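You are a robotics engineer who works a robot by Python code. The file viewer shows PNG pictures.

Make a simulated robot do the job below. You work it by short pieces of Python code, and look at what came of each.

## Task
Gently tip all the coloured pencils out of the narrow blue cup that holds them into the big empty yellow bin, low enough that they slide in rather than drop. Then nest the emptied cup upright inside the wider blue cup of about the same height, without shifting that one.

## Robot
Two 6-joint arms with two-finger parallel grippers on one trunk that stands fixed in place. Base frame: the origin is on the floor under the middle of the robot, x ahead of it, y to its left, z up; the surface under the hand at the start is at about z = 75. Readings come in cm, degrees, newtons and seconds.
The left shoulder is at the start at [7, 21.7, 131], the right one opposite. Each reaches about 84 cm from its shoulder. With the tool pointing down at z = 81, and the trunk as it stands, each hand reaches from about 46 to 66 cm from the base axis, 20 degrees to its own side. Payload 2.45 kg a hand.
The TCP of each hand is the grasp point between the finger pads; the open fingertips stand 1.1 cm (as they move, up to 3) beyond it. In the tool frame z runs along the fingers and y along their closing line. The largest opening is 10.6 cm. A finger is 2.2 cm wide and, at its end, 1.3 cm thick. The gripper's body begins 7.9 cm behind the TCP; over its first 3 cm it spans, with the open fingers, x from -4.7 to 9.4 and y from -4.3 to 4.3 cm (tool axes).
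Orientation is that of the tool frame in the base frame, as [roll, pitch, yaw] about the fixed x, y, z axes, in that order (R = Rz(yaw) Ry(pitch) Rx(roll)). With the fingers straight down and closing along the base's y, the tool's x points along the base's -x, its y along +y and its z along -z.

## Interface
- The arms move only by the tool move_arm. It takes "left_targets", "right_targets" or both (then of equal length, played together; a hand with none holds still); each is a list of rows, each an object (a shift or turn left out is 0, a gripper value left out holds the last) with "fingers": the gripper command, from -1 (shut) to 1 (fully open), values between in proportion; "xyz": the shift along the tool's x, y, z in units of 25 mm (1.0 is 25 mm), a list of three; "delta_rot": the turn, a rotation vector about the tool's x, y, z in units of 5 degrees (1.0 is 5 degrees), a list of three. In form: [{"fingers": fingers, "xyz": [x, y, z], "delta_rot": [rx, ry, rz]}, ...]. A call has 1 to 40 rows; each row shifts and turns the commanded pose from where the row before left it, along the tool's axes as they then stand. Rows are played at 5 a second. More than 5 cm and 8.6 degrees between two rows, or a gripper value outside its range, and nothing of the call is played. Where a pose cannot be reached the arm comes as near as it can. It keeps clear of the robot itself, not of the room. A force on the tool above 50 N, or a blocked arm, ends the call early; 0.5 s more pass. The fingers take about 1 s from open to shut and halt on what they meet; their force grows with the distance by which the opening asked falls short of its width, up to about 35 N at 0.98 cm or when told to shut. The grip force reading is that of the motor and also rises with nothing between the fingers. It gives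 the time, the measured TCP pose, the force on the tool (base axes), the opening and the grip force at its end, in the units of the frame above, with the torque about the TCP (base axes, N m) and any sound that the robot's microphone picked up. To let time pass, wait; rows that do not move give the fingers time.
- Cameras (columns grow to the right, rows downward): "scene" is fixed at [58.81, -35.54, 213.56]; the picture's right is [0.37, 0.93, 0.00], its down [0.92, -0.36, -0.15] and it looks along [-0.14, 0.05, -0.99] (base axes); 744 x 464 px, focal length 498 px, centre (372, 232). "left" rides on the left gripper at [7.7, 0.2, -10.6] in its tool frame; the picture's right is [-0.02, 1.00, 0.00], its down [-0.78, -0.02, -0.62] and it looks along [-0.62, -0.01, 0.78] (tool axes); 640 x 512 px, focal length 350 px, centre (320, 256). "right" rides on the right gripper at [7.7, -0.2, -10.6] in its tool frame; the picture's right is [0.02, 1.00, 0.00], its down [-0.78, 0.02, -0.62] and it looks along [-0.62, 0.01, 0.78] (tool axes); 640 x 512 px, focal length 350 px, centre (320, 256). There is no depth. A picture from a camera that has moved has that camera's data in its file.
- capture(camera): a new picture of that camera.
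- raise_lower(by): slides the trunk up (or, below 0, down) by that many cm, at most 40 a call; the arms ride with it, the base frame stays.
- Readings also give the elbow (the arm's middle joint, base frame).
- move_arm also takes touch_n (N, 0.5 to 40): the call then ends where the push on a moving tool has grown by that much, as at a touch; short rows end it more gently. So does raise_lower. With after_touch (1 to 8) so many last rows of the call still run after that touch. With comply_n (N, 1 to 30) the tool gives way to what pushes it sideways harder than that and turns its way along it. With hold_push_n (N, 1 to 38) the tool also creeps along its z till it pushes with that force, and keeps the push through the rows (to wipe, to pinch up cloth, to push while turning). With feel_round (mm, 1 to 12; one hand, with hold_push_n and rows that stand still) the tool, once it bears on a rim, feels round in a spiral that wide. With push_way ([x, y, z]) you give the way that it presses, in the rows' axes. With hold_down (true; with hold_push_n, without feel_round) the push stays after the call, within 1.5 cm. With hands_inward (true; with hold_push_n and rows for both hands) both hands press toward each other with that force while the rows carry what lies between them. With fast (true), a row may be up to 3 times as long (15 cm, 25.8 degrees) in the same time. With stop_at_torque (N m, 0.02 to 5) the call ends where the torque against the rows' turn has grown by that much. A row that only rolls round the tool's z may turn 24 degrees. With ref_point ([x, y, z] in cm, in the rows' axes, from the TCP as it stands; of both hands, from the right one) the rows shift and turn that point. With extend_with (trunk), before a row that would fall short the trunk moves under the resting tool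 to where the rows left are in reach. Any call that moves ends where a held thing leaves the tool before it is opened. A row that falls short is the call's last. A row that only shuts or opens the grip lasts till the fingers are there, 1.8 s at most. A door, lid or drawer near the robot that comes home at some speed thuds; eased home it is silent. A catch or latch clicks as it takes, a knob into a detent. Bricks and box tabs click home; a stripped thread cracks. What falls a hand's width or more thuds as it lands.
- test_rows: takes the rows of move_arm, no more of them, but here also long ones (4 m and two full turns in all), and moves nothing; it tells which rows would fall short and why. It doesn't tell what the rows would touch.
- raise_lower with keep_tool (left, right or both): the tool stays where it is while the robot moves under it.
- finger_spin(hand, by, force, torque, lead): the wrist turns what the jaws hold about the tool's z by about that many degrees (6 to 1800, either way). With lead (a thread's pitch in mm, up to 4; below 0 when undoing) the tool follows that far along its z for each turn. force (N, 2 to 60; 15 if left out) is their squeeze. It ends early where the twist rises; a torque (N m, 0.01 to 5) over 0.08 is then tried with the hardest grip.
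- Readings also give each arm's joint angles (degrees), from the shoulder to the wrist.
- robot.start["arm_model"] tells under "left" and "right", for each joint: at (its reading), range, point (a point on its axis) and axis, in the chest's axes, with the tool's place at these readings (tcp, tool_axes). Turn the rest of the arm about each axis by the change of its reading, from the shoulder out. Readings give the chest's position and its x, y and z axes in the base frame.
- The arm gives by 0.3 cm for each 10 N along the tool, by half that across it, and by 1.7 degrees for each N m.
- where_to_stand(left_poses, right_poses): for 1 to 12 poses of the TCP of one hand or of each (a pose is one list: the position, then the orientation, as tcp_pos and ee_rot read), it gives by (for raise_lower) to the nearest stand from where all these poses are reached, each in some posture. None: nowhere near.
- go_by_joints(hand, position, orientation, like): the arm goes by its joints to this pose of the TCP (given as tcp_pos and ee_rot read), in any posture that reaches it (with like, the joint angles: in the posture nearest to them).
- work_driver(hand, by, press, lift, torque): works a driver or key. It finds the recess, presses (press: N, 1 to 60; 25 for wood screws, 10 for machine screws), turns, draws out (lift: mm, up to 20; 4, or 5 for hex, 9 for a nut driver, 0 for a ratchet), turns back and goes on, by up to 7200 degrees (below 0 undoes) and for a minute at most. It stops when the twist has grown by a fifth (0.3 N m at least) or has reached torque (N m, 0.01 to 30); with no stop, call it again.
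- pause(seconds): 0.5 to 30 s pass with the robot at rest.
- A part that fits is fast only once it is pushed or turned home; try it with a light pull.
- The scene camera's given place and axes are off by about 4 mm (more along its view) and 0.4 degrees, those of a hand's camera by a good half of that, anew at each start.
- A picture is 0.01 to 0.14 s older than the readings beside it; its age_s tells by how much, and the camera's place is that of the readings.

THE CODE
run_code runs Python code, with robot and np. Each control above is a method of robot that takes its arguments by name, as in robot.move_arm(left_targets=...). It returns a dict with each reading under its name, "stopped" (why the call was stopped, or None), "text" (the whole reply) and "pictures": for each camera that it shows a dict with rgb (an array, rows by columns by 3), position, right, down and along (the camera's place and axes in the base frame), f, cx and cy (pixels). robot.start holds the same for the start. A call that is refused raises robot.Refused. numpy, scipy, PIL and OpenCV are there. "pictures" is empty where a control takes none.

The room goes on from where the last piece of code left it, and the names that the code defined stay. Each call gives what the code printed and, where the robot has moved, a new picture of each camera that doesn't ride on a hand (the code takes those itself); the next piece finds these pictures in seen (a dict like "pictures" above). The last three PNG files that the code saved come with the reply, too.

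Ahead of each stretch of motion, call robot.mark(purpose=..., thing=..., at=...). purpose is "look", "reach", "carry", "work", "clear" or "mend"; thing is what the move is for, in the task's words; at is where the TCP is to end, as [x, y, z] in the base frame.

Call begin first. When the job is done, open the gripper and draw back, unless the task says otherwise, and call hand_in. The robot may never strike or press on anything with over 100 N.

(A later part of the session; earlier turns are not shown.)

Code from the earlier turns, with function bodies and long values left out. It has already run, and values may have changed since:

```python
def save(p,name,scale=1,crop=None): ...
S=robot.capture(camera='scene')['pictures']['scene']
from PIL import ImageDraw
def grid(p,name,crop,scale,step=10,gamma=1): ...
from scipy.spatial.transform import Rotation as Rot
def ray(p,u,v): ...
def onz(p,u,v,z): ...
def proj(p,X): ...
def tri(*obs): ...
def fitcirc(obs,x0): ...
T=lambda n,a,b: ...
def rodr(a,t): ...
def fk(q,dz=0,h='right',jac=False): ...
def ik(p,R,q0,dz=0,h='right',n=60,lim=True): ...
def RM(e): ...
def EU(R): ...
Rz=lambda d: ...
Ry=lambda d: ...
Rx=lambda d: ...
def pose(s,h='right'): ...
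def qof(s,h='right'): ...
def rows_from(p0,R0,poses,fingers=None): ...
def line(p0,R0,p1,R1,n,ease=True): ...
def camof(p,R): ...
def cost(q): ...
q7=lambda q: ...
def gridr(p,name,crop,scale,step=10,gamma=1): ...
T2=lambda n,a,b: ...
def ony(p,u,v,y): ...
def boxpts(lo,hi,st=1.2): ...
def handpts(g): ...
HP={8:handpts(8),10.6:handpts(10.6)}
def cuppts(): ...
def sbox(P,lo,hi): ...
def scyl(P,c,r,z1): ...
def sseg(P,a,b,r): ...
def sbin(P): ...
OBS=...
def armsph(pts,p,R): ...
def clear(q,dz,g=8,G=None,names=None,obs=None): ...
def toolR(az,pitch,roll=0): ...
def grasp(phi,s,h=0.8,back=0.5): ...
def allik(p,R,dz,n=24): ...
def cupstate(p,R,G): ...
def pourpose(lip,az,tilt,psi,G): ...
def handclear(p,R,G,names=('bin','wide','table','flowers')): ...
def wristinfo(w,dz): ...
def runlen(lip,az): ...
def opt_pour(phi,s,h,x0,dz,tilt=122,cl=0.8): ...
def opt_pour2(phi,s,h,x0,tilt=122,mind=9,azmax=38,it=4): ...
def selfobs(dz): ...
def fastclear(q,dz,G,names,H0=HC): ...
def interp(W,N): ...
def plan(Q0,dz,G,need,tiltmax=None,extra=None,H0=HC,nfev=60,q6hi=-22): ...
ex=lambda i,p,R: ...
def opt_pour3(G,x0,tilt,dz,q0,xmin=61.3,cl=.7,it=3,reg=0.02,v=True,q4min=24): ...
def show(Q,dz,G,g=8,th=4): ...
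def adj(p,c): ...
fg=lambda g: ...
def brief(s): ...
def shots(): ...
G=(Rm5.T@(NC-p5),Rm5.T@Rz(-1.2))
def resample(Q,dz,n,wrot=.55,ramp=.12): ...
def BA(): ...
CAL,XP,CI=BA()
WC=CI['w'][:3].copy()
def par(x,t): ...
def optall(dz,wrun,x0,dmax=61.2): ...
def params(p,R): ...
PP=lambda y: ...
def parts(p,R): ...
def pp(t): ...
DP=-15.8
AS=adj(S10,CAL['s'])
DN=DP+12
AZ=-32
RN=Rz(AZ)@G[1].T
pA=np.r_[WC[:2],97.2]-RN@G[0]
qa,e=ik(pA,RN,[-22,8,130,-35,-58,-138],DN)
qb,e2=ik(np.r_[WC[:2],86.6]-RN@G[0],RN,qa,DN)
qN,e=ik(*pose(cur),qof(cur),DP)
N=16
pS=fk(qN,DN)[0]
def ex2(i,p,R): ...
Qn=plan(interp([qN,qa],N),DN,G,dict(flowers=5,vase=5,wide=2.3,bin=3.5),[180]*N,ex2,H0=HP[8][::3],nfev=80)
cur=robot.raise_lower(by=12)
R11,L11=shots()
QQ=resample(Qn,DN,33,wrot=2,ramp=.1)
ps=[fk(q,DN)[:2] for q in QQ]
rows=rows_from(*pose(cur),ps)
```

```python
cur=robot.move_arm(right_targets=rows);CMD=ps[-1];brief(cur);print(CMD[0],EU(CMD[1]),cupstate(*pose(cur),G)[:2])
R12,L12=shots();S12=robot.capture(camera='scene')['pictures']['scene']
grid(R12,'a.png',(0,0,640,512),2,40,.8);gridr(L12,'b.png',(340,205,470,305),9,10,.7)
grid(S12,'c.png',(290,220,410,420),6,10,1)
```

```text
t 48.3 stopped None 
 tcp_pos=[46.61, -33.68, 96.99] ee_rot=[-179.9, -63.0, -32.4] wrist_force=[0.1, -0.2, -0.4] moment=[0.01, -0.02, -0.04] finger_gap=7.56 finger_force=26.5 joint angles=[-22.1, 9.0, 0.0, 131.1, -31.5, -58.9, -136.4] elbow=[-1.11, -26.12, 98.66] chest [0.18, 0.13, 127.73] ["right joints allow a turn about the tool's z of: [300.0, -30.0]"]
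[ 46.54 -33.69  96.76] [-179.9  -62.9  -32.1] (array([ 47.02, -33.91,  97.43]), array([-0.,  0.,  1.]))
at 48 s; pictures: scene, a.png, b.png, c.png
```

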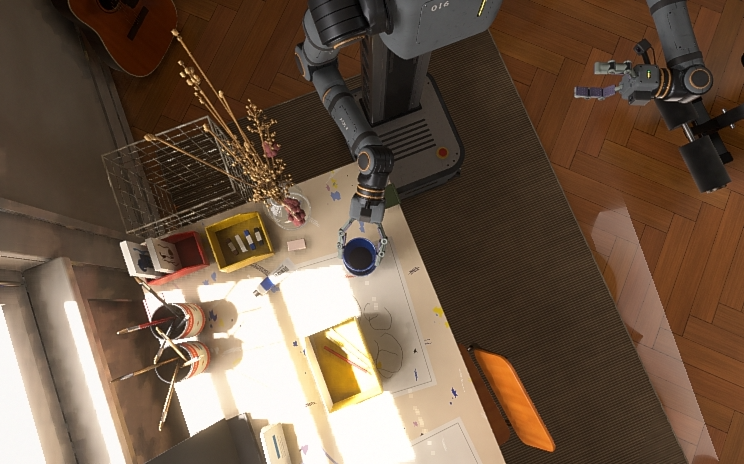

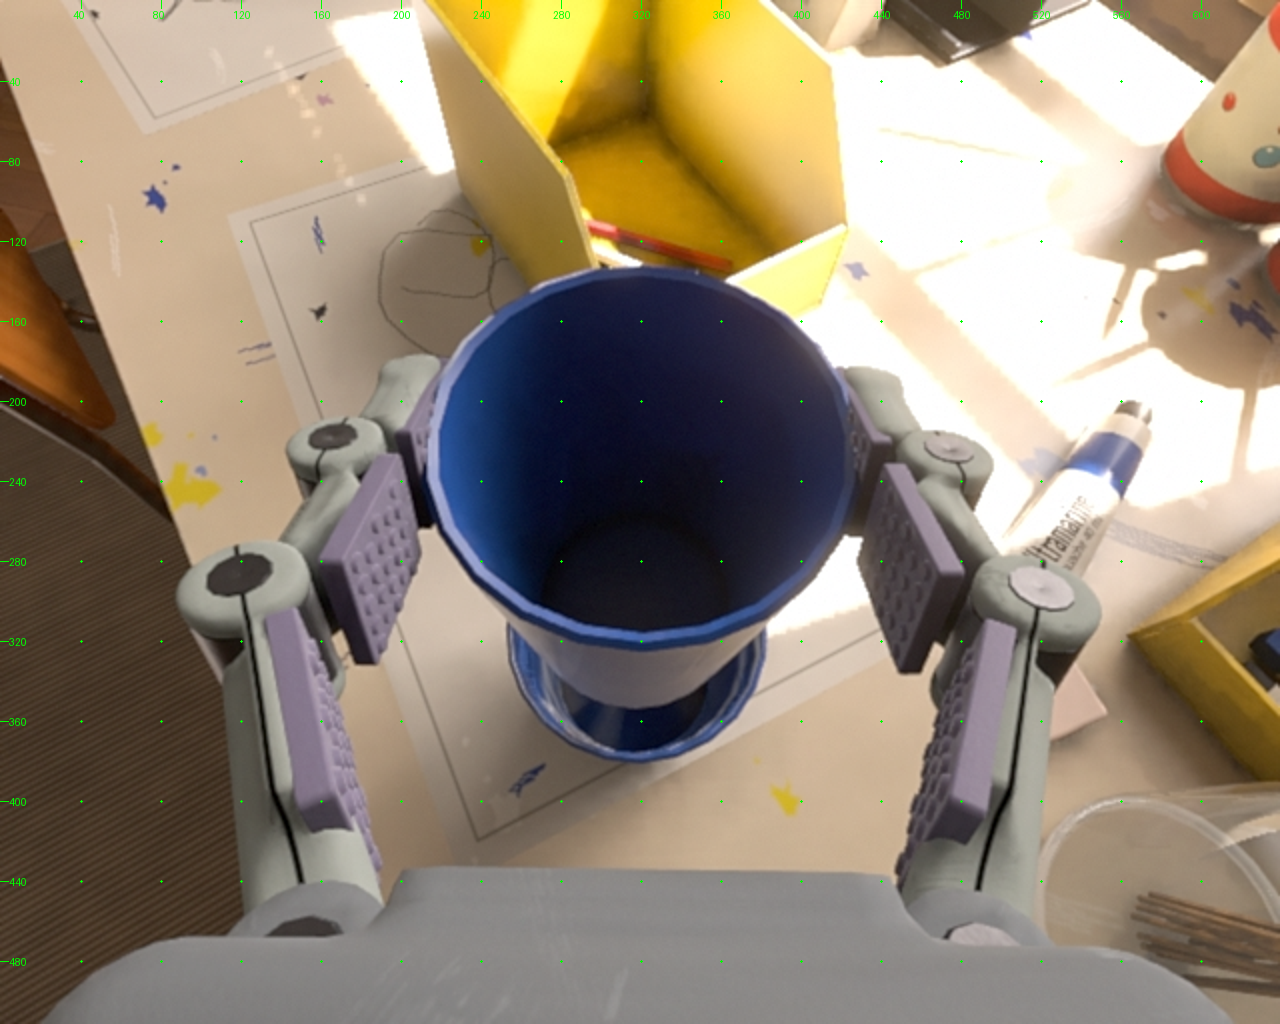

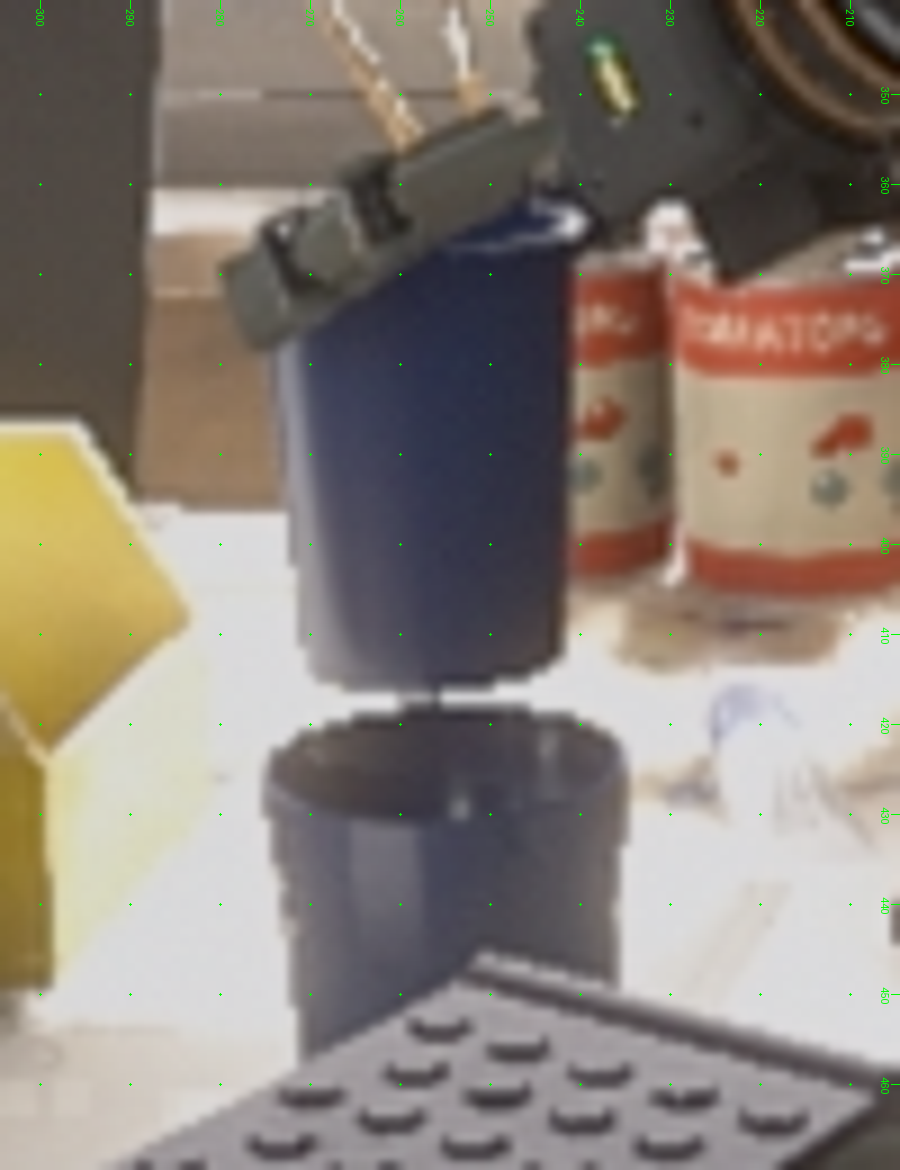

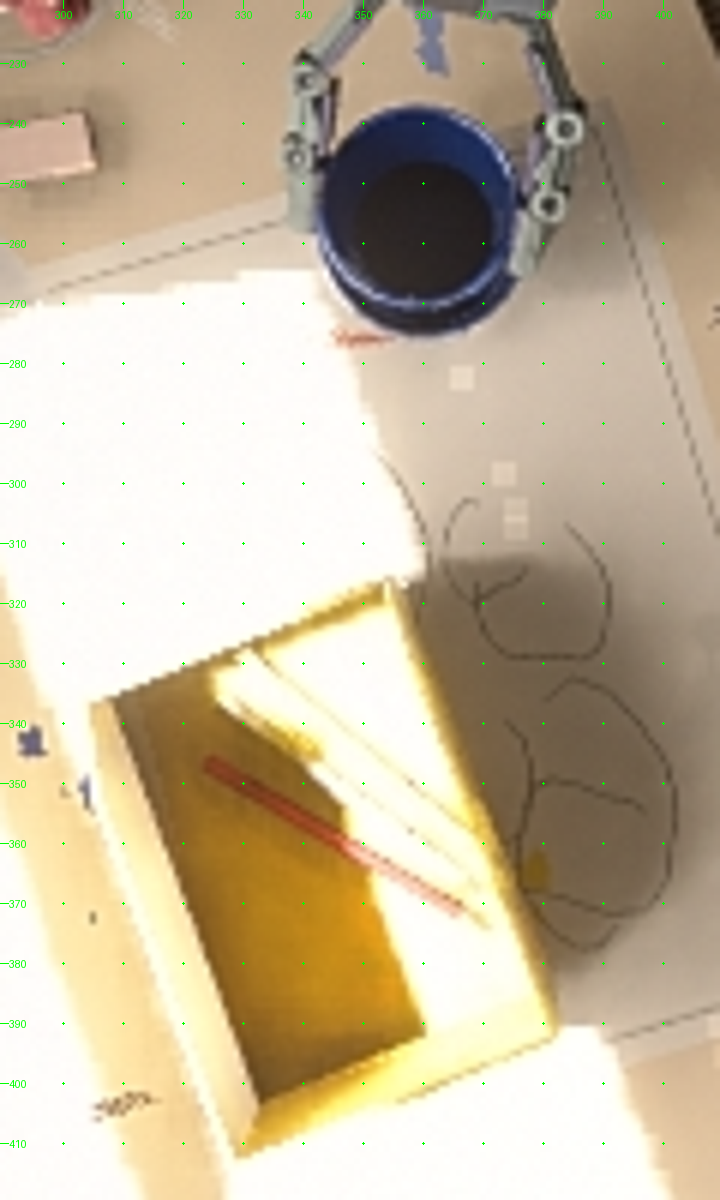

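```python
A12=adj(R12,CAL['r']);p,R=pose(cur);c,a,_=cupstate(p,R,G)
crop=(200,120,440,400);sc=4.4
im=grid(R12,'a.png',crop,sc,20,.7);d=ImageDraw.Draw(im)
th=np.linspace(0,2*np.pi,48)
for cen,rad,col in [(c,4.0,'red'),(c-10.35*a,3.05,'yellow'),(WC,4.52,'cyan')]:
    for u,v in proj(A12,cen+rad*np.c_[np.cos(th),np.sin(th),0*th]):
        X,Y=(u-crop[0]+.5)*sc,(v-crop[1]+.5)*sc;d.ellipse([X-1.5,Y-1.5,X+1.5,Y+1.5],fill=col)
im.save('a.png')
print('scene: held',onz(AS,359.3,253.7,c[2]),'wide',onz(AS,360.2,258.15,84.5))
AL=adj(L12,CAL['l']);print('side: held bottom',ony(AL,412.5,256.5,-33.9),'wide rim',ony(AL,425,255,-33.9),'finger low corner',ony(AL,378.5,275.3,(p+R@[-1.1,-4.6,1.8])[1]),p+R@[-1.1,-4.6,1.8],c)
```

```text
scene: held [ 47.06 -33.94  97.43] wide [ 46.91 -33.97  84.5 ]
side: held bottom [ 47.17 -33.9   86.82] wide rim [ 46.96 -33.9   84.07] finger low corner [ 50.02 -30.38  95.03] [ 50.   -30.38  95.2 ] [ 47.02 -33.91  97.43]
at 48 s; pictures: a.png
```

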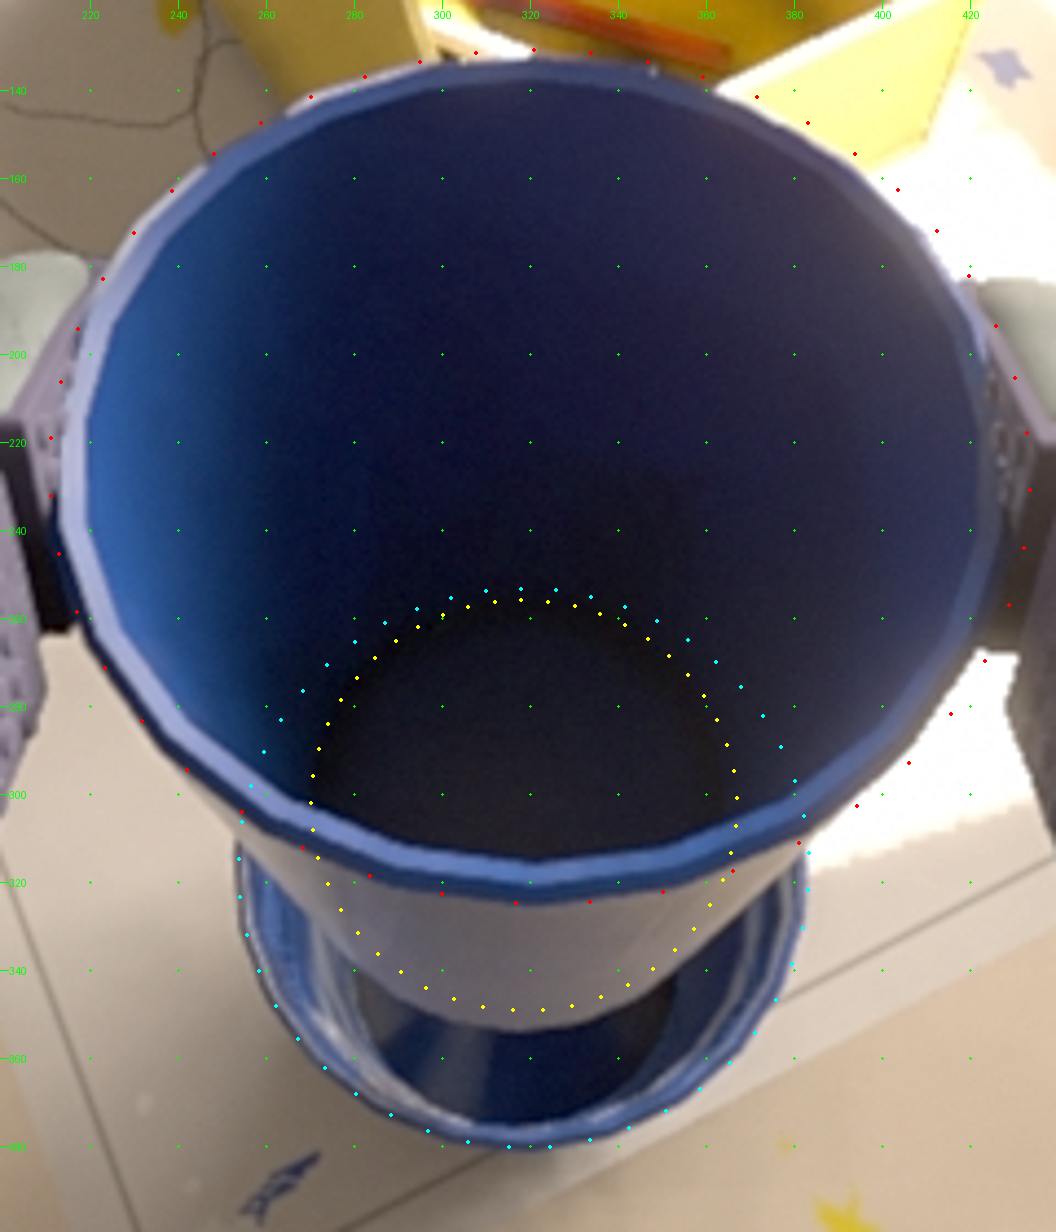

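```python
dl=np.array([46.92,-33.92,87.0])-c
fr=np.array([.06,.15,.26,.38,.5,.62,.73,.82,.89,.94,.975,1])
ps=[(CMD[0]+np.r_[dl[:2]*min(1,f*4),dl[2]*f],CMD[1]) for f in fr]
robot.mark(purpose='carry',thing='emptied narrow blue cup into the wider blue cup',at=ps[-1][0].tolist())
cur=robot.move_arm(right_targets=rows_from(*CMD,ps),touch_n=3);CMD=ps[-1];brief(cur);print(CMD[0],cupstate(*pose(cur),G)[:2])
R13,L13=shots();S13=robot.capture(camera='scene')['pictures']['scene']
grid(R13,'a.png',(100,80,540,420),2.8,40,.7);gridr(L13,'b.png',(385,215,470,295),12,10,.7)
grid(S13,'c.png',(325,220,395,290),12,10,1)
```

```text
t 53.0 stopped None 
 tcp_pos=[46.43, -33.59, 86.31] ee_rot=[-179.9, -63.0, -32.3] wrist_force=[-0.4, -0.5, -0.7] moment=[-0.04, -0.02, -0.04] finger_gap=7.56 finger_force=26.7 joint angles=[-23.8, 5.0, 0.0, 113.8, -43.4, -42.4, -123.4] elbow=[-2.18, -24.23, 99.08] chest [0.18, 0.14, 127.73] ["right joints allow a turn about the tool's z of: [290.0, -40.0]"]
[ 46.44 -33.71  86.34] (array([ 46.84, -33.82,  86.75]), array([-0.,  0.,  1.]))
at 53 s; pictures: scene, a.png, b.png, c.png
```

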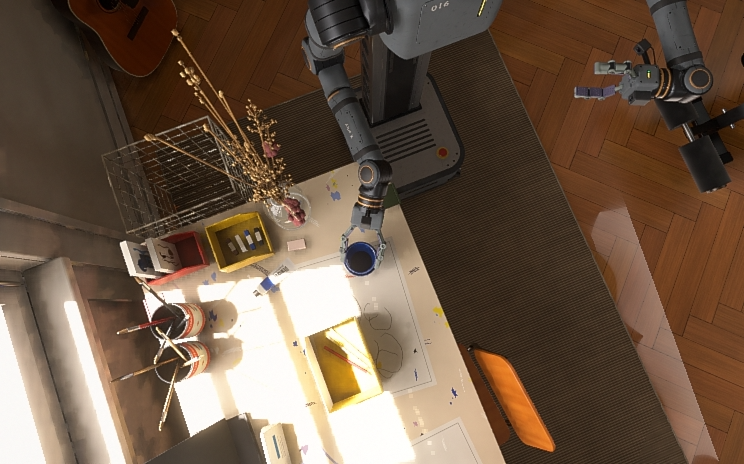

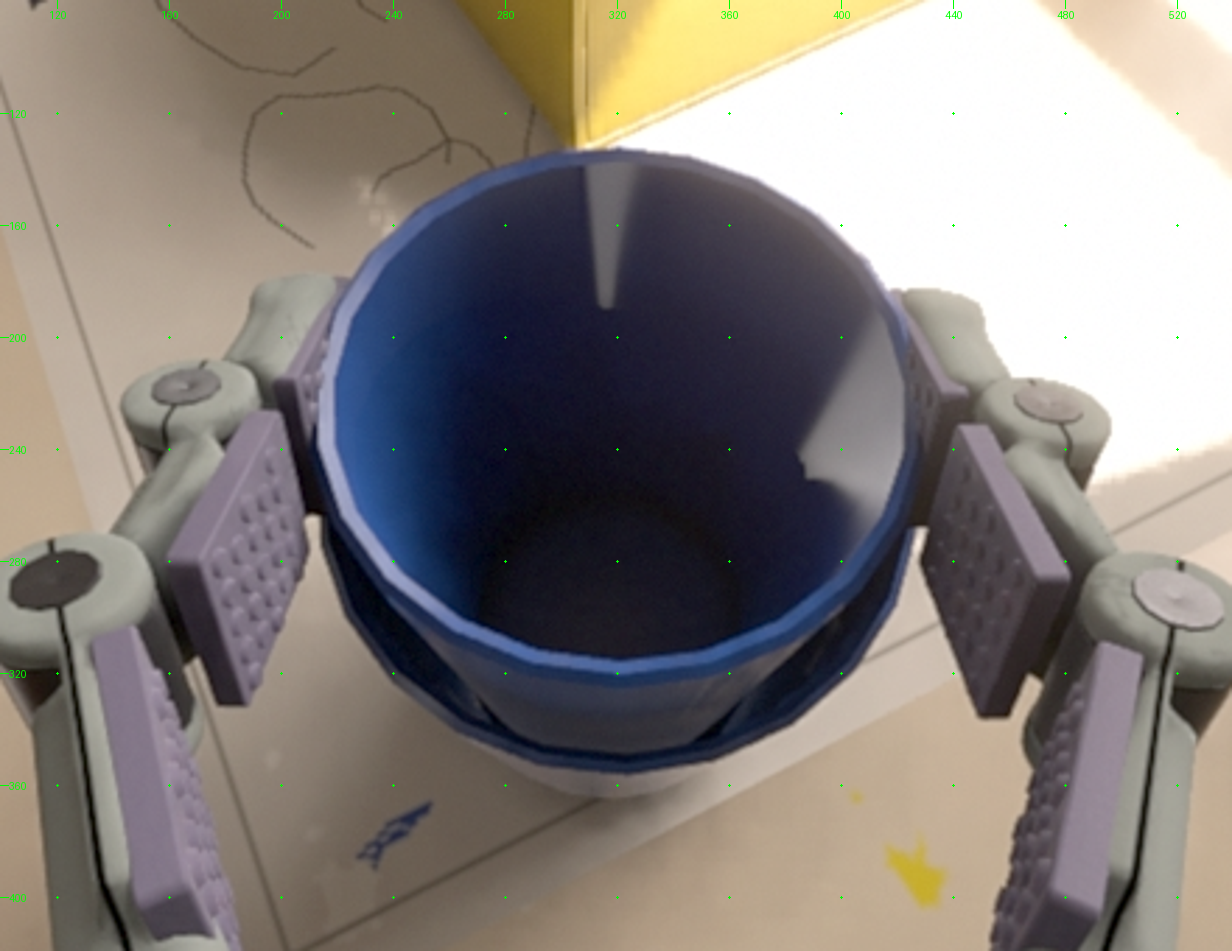

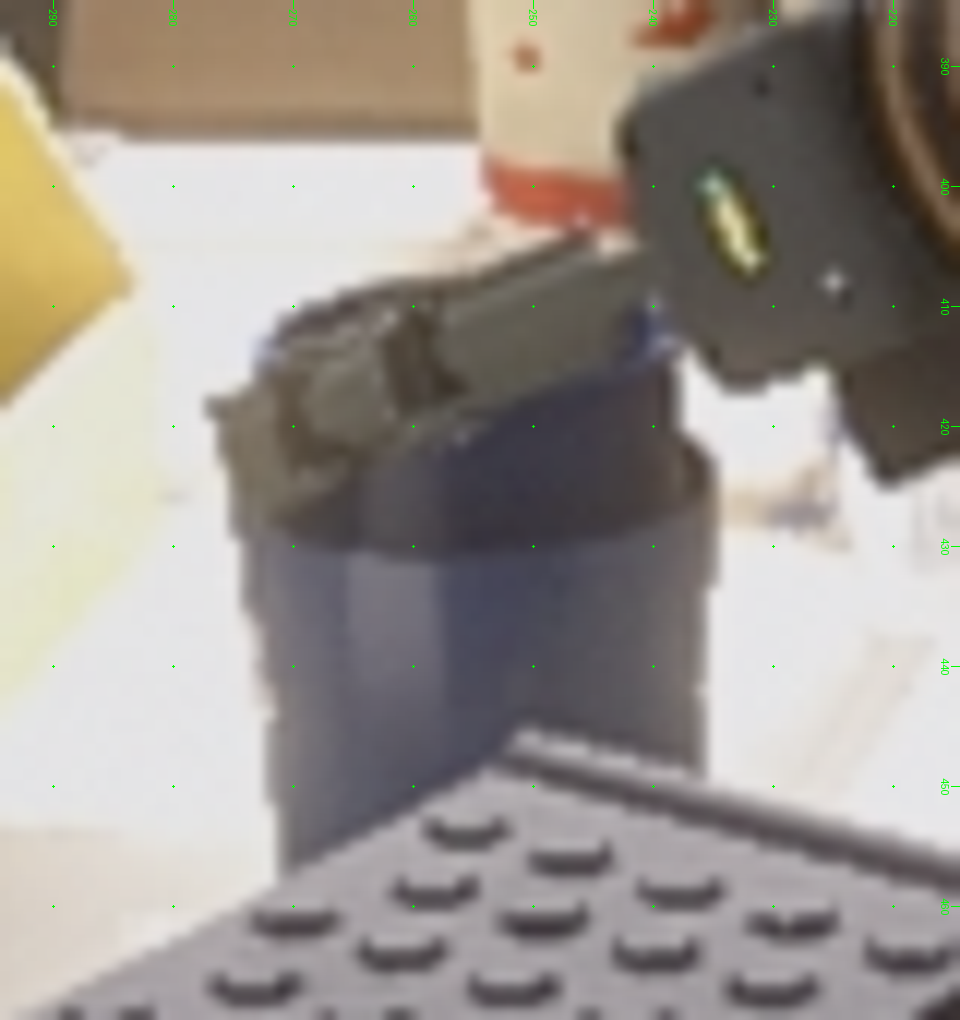

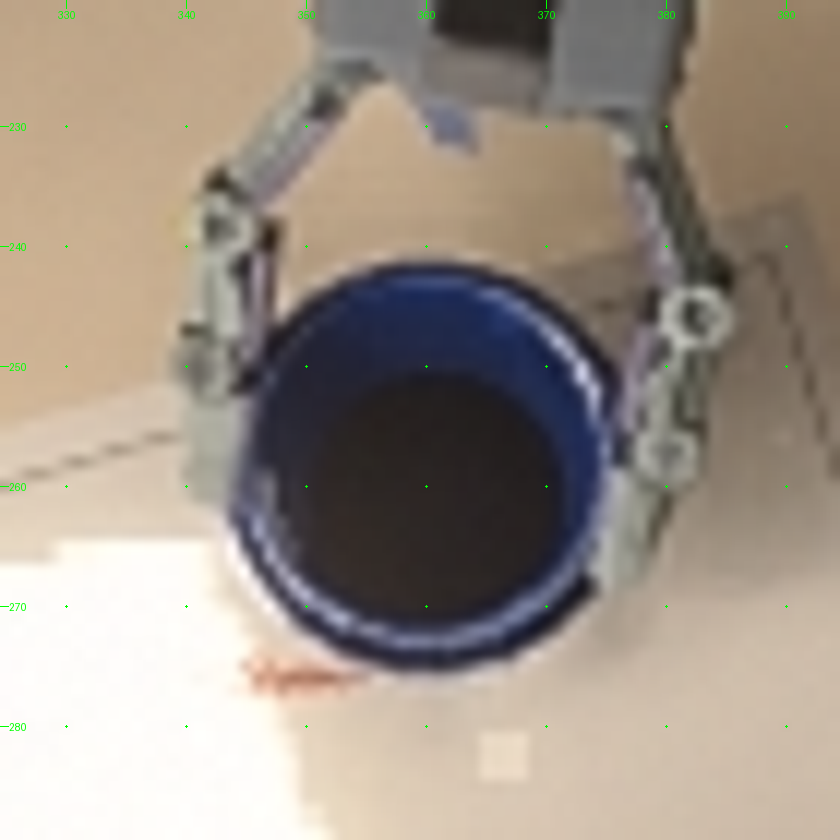

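```python
pEnd=CMD[0]-8*CMD[1][:,2]+[0,2,8]
robot.mark(purpose='clear',thing='narrow blue cup nested in the wider blue cup',at=pEnd.tolist())
cur=robot.move_arm(right_targets=[{'fingers':fg(g)} for g in (7.2,7.55,7.9,8.3,9.2)]+[{'fingers':1}]);brief(cur)
R14,L14=shots();S14=robot.capture(camera='scene')['pictures']['scene']
grid(R14,'a.png',(100,80,540,420),2.8,40,.7);gridr(L14,'b.png',(385,215,470,295),12,10,.7)
grid(S14,'c.png',(325,220,395,290),12,10,1)
psC=[(CMD[0]+(pEnd-CMD[0])*[f,f,f]+[0,-2*f*(1-f),0],CMD[1]) for f in (.08,.22,.42,.63,.82,.95,1)]
q=qof(cur);QQ=[]
for p,R in psC:q,e=ik(p,R,q,DN);QQ.append(q)
OBS['nested']=lambda P:scyl(P,WC,4.3,86.2)
show(QQ,DN,None,10.6,9)
```

```text
t 55.6 stopped None 
 tcp_pos=[46.44, -33.59, 86.31] ee_rot=[-179.6, -62.7, -32.6] wrist_force=[-0.4, -0.9, 0.4] moment=[-0.01, 0.0, 0.04] finger_gap=10.53 finger_force=0.1 joint angles=[-23.8, 5.2, 0.0, 113.9, -42.7, -42.7, -123.7] elbow=[-2.25, -24.46, 99.02] chest [0.18, 0.14, 127.73] ["right joints allow a turn about the tool's z of: [290.0, -40.0]"]
[ -25    4  116  -43  -43 -125] [ 46.  -33.4  87.3] az -32 dn 27 tilt 0 {'wide': 1.3, 'nested': 1.0, 'self': 7.8}
[ -27    3  120  -42  -44 -128] [ 45.1 -32.8  88.9] az -32 dn 27 tilt 0 {'wide': 2.9, 'nested': 1.7, 'self': 7.0}
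[ -29   -1  126  -42  -45 -134] [ 43.9 -31.8  91.2] az -32 dn 27 tilt 0 {'wide': 5.2, 'flowers': 8.6, 'nested': 3.9, 'self': 5.0}
[ -32   -8  132  -41  -45 -141] [ 42.6 -30.5  93.7] az -32 dn 27 tilt 0 {'wide': 7.8, 'flowers': 7.8, 'nested': 6.5, 'self': 1.3}
[ -35  -20  137  -41  -41 -153] [ 41.5 -29.3  95.9] az -32 dn 27 tilt 0 {'flowers': 7.6, 'nested': 8.9, 'self': -4.3}
[ -37  -23  140  -37  -35 -168] [ 41.5 -28.8  98.4] az -29 dn 23 tilt 0 {'flowers': 7.8, 'self': -5.8}
[ -39  -23  141  -32  -31 -172] [ 41.6 -28.1  99.5] az -26 dn 21 tilt 0 {'flowers': 8.3, 'self': -5.8}
at 56 s; pictures: scene, a.png, b.png, c.png
```

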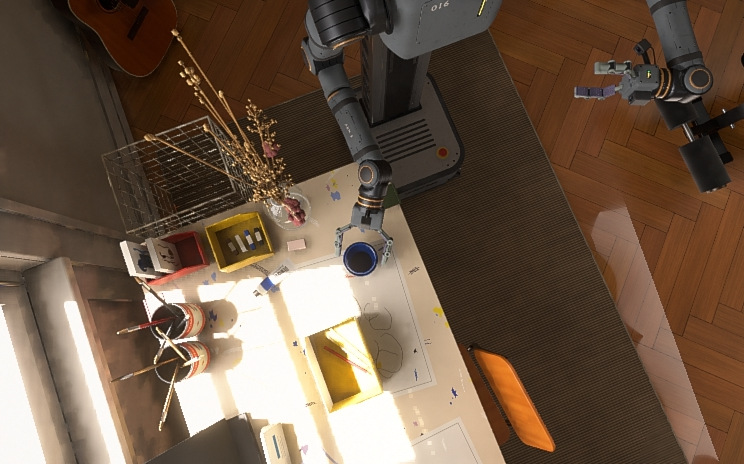

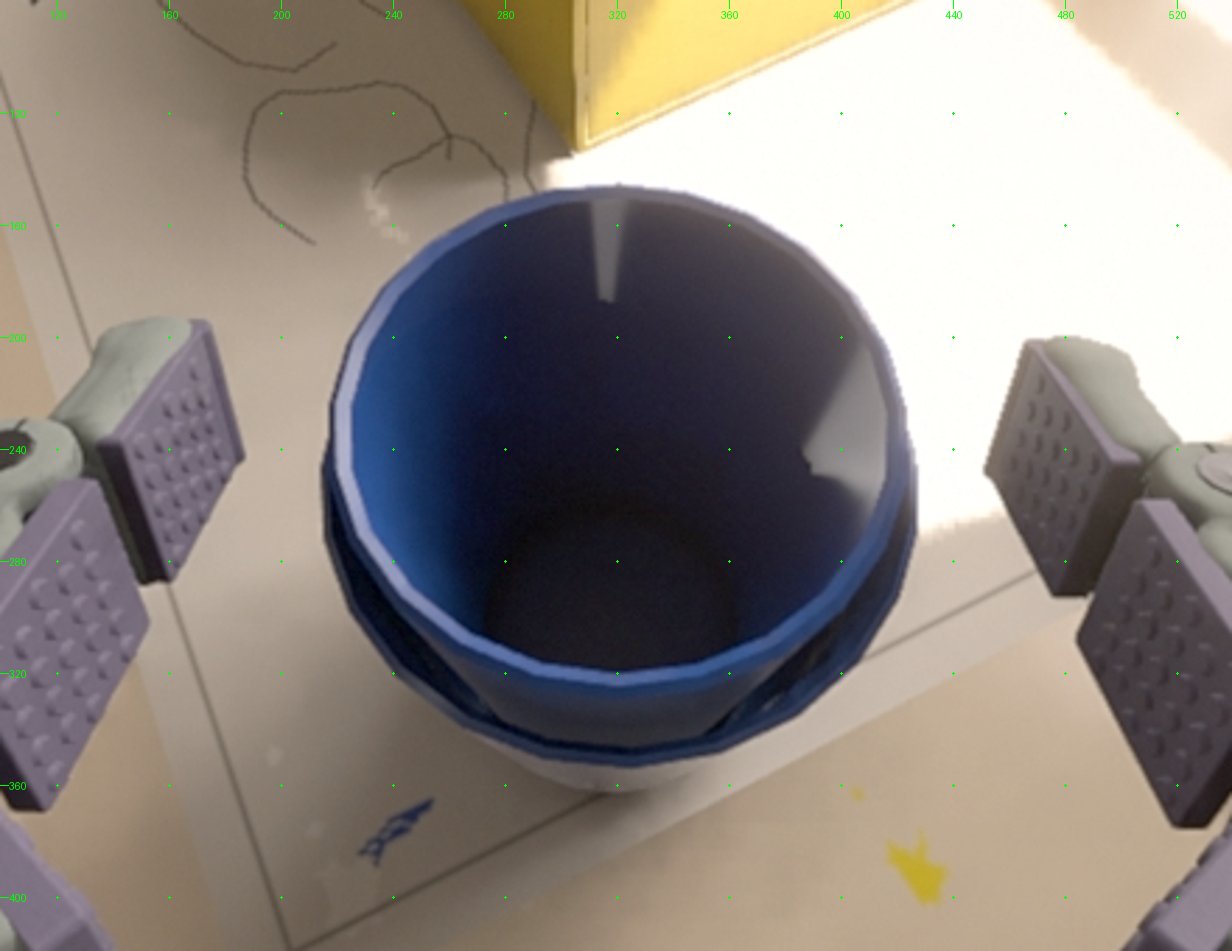

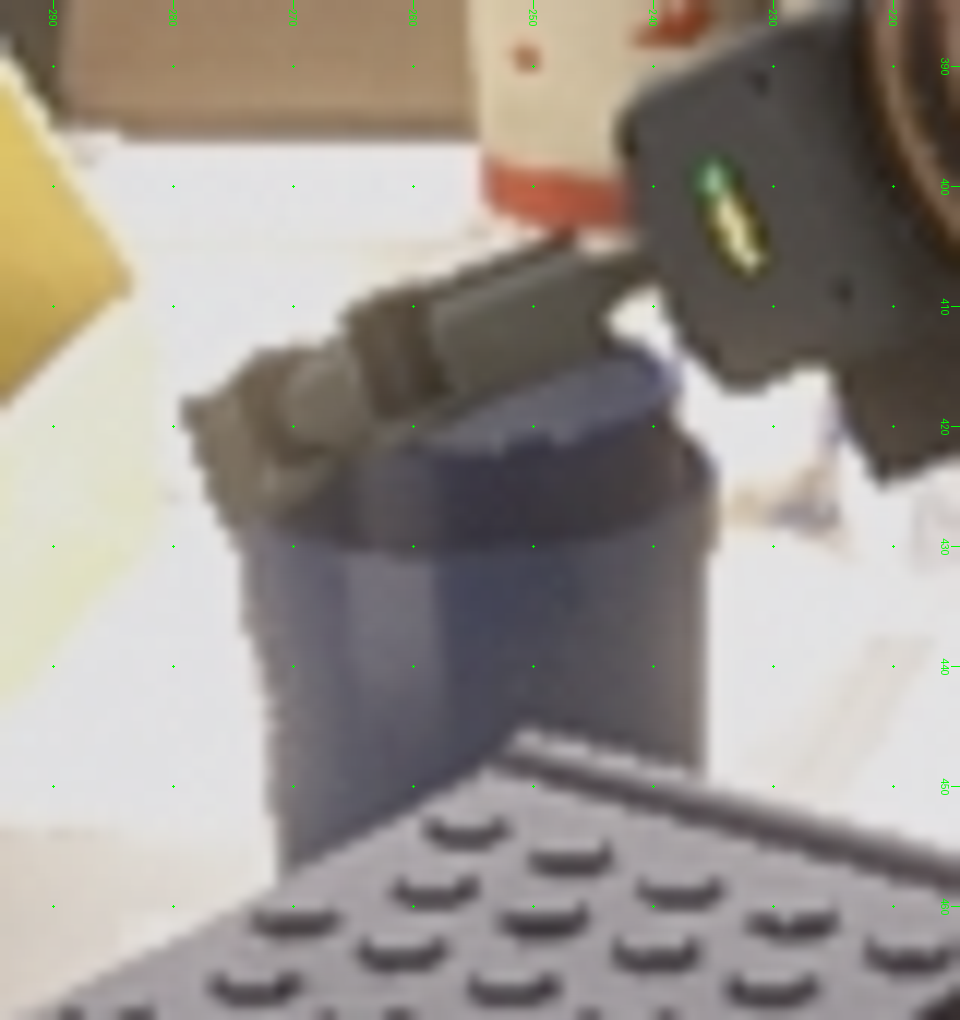

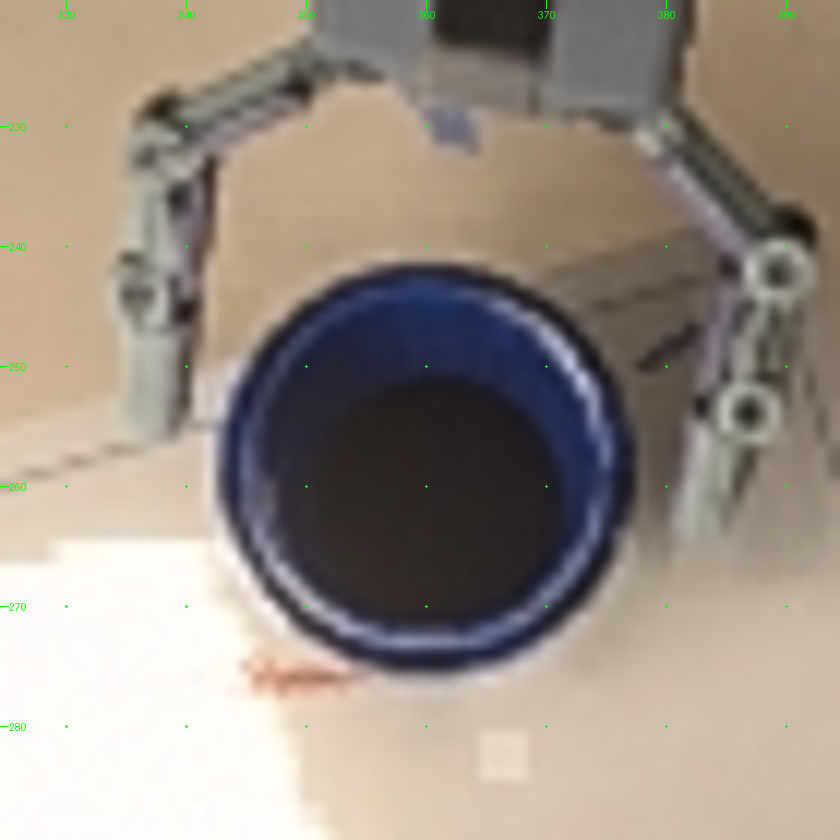

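```python
cl=[clear(qof(cur),DN+d,10.6) for d in range(0,17,2)];m={k:round(min(c[k] for c in cl),1) for k in cl[0]};print(m)
assert m['flowers']>4
robot.mark(purpose='clear',thing='narrow blue cup nested in the wider blue cup',at=(CMD[0]+[0,0,16]).tolist())
cur=robot.raise_lower(by=16);brief(cur)
R15,L15=shots();S15=robot.capture(camera='scene')['pictures']['scene']
grid(R15,'a.png',(0,0,640,512),2,80,1)
a=np.asarray(S['rgb']).astype(float).mean(2);b=np.asarray(S15['rgb']).astype(float).mean(2)
save(dict(rgb=np.stack([a,b,b],-1)),'b.png',3,(90,15,460,464));save(S15,'c.png',5,(270,220,420,425))
```

```text
{'table': 9.2, 'bin': 14.2, 'wide': 0.6, 'flowers': 5.7, 'vase': 9.8, 'sybin': 17.3, 'red': 35.5, 'book': 42.4, 'cans': 38.8, 'brush': 35.2, 'wall': 59.8, 'basket': 46.6, 'tube': 16.3, 'nested': 0.8}
t 58.2 stopped None 
 tcp_pos=[46.61, -33.54, 102.29] ee_rot=[-179.6, -62.7, -32.6] wrist_force=[0.8, 0.3, 0.7] moment=[0.02, 0.01, 0.01] finger_gap=10.53 finger_force=0.1 joint angles=[-23.8, 5.1, 0.0, 113.9, -42.8, -42.7, -123.8] elbow=[-1.99, -24.32, 114.77] chest [0.26, 0.0, 143.52] []
at 58 s; pictures: scene, a.png, b.png, c.png
```

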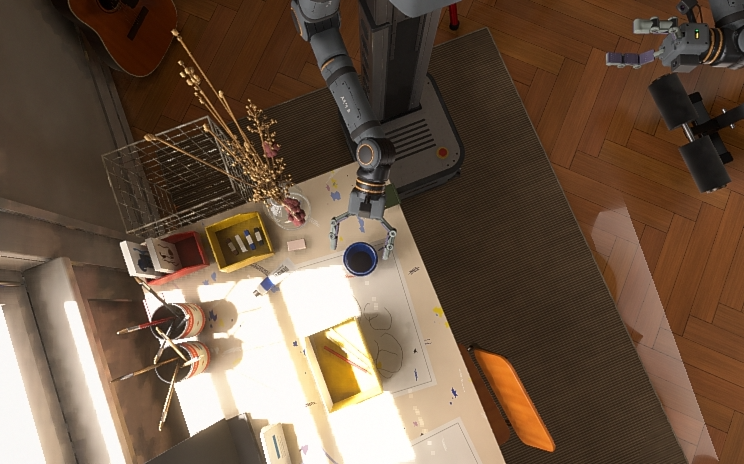

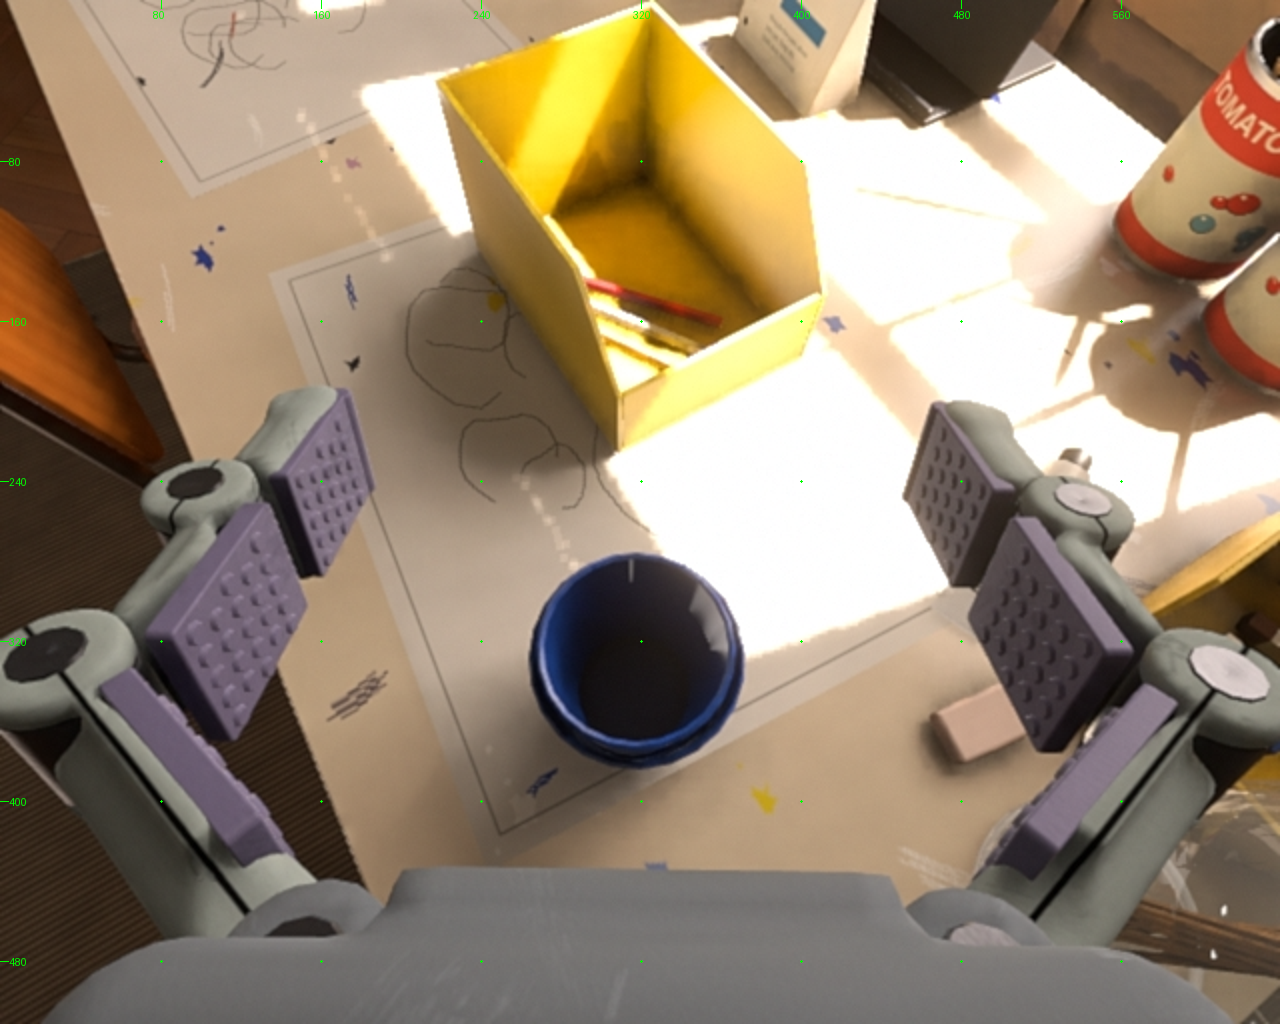

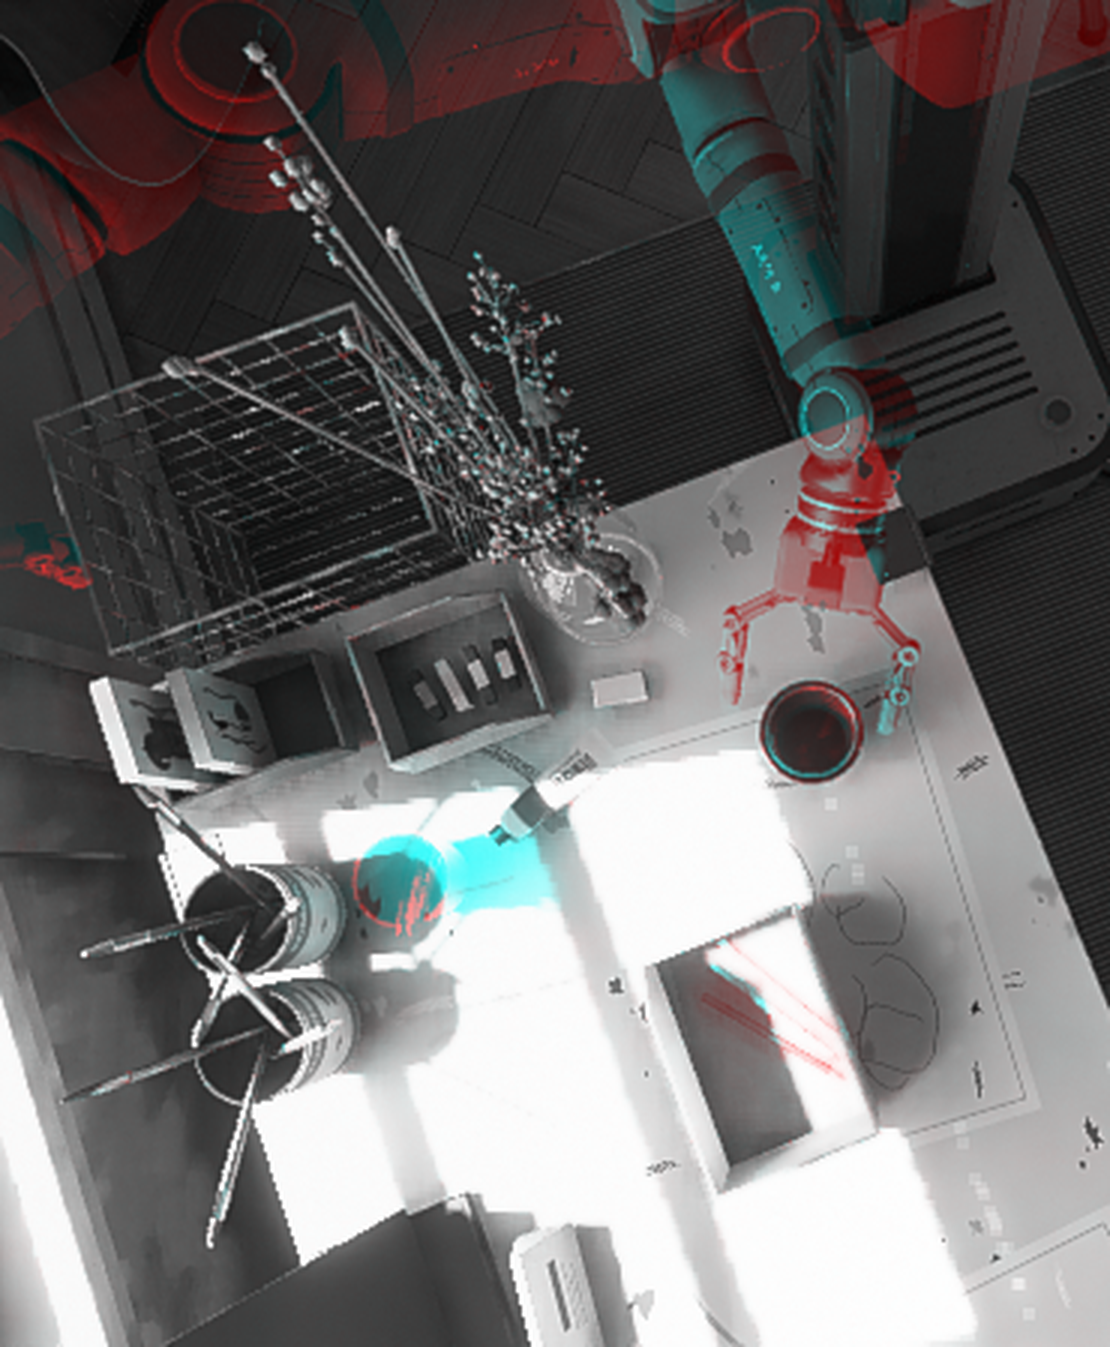

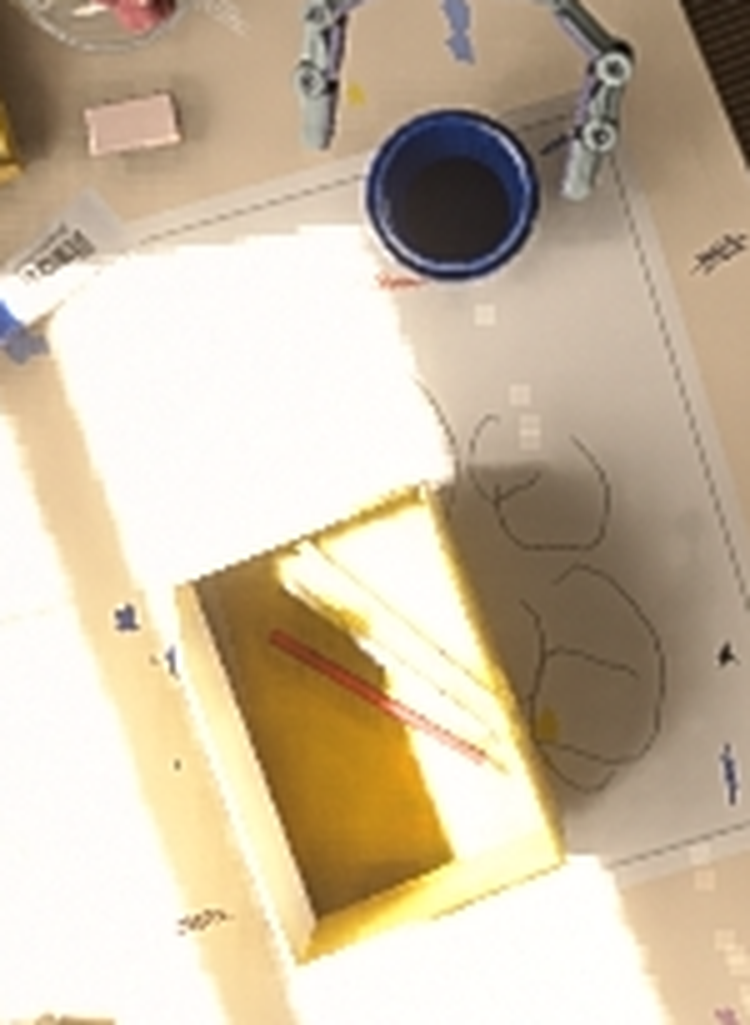

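Request:
hand_in()

```text
Handed in.
```

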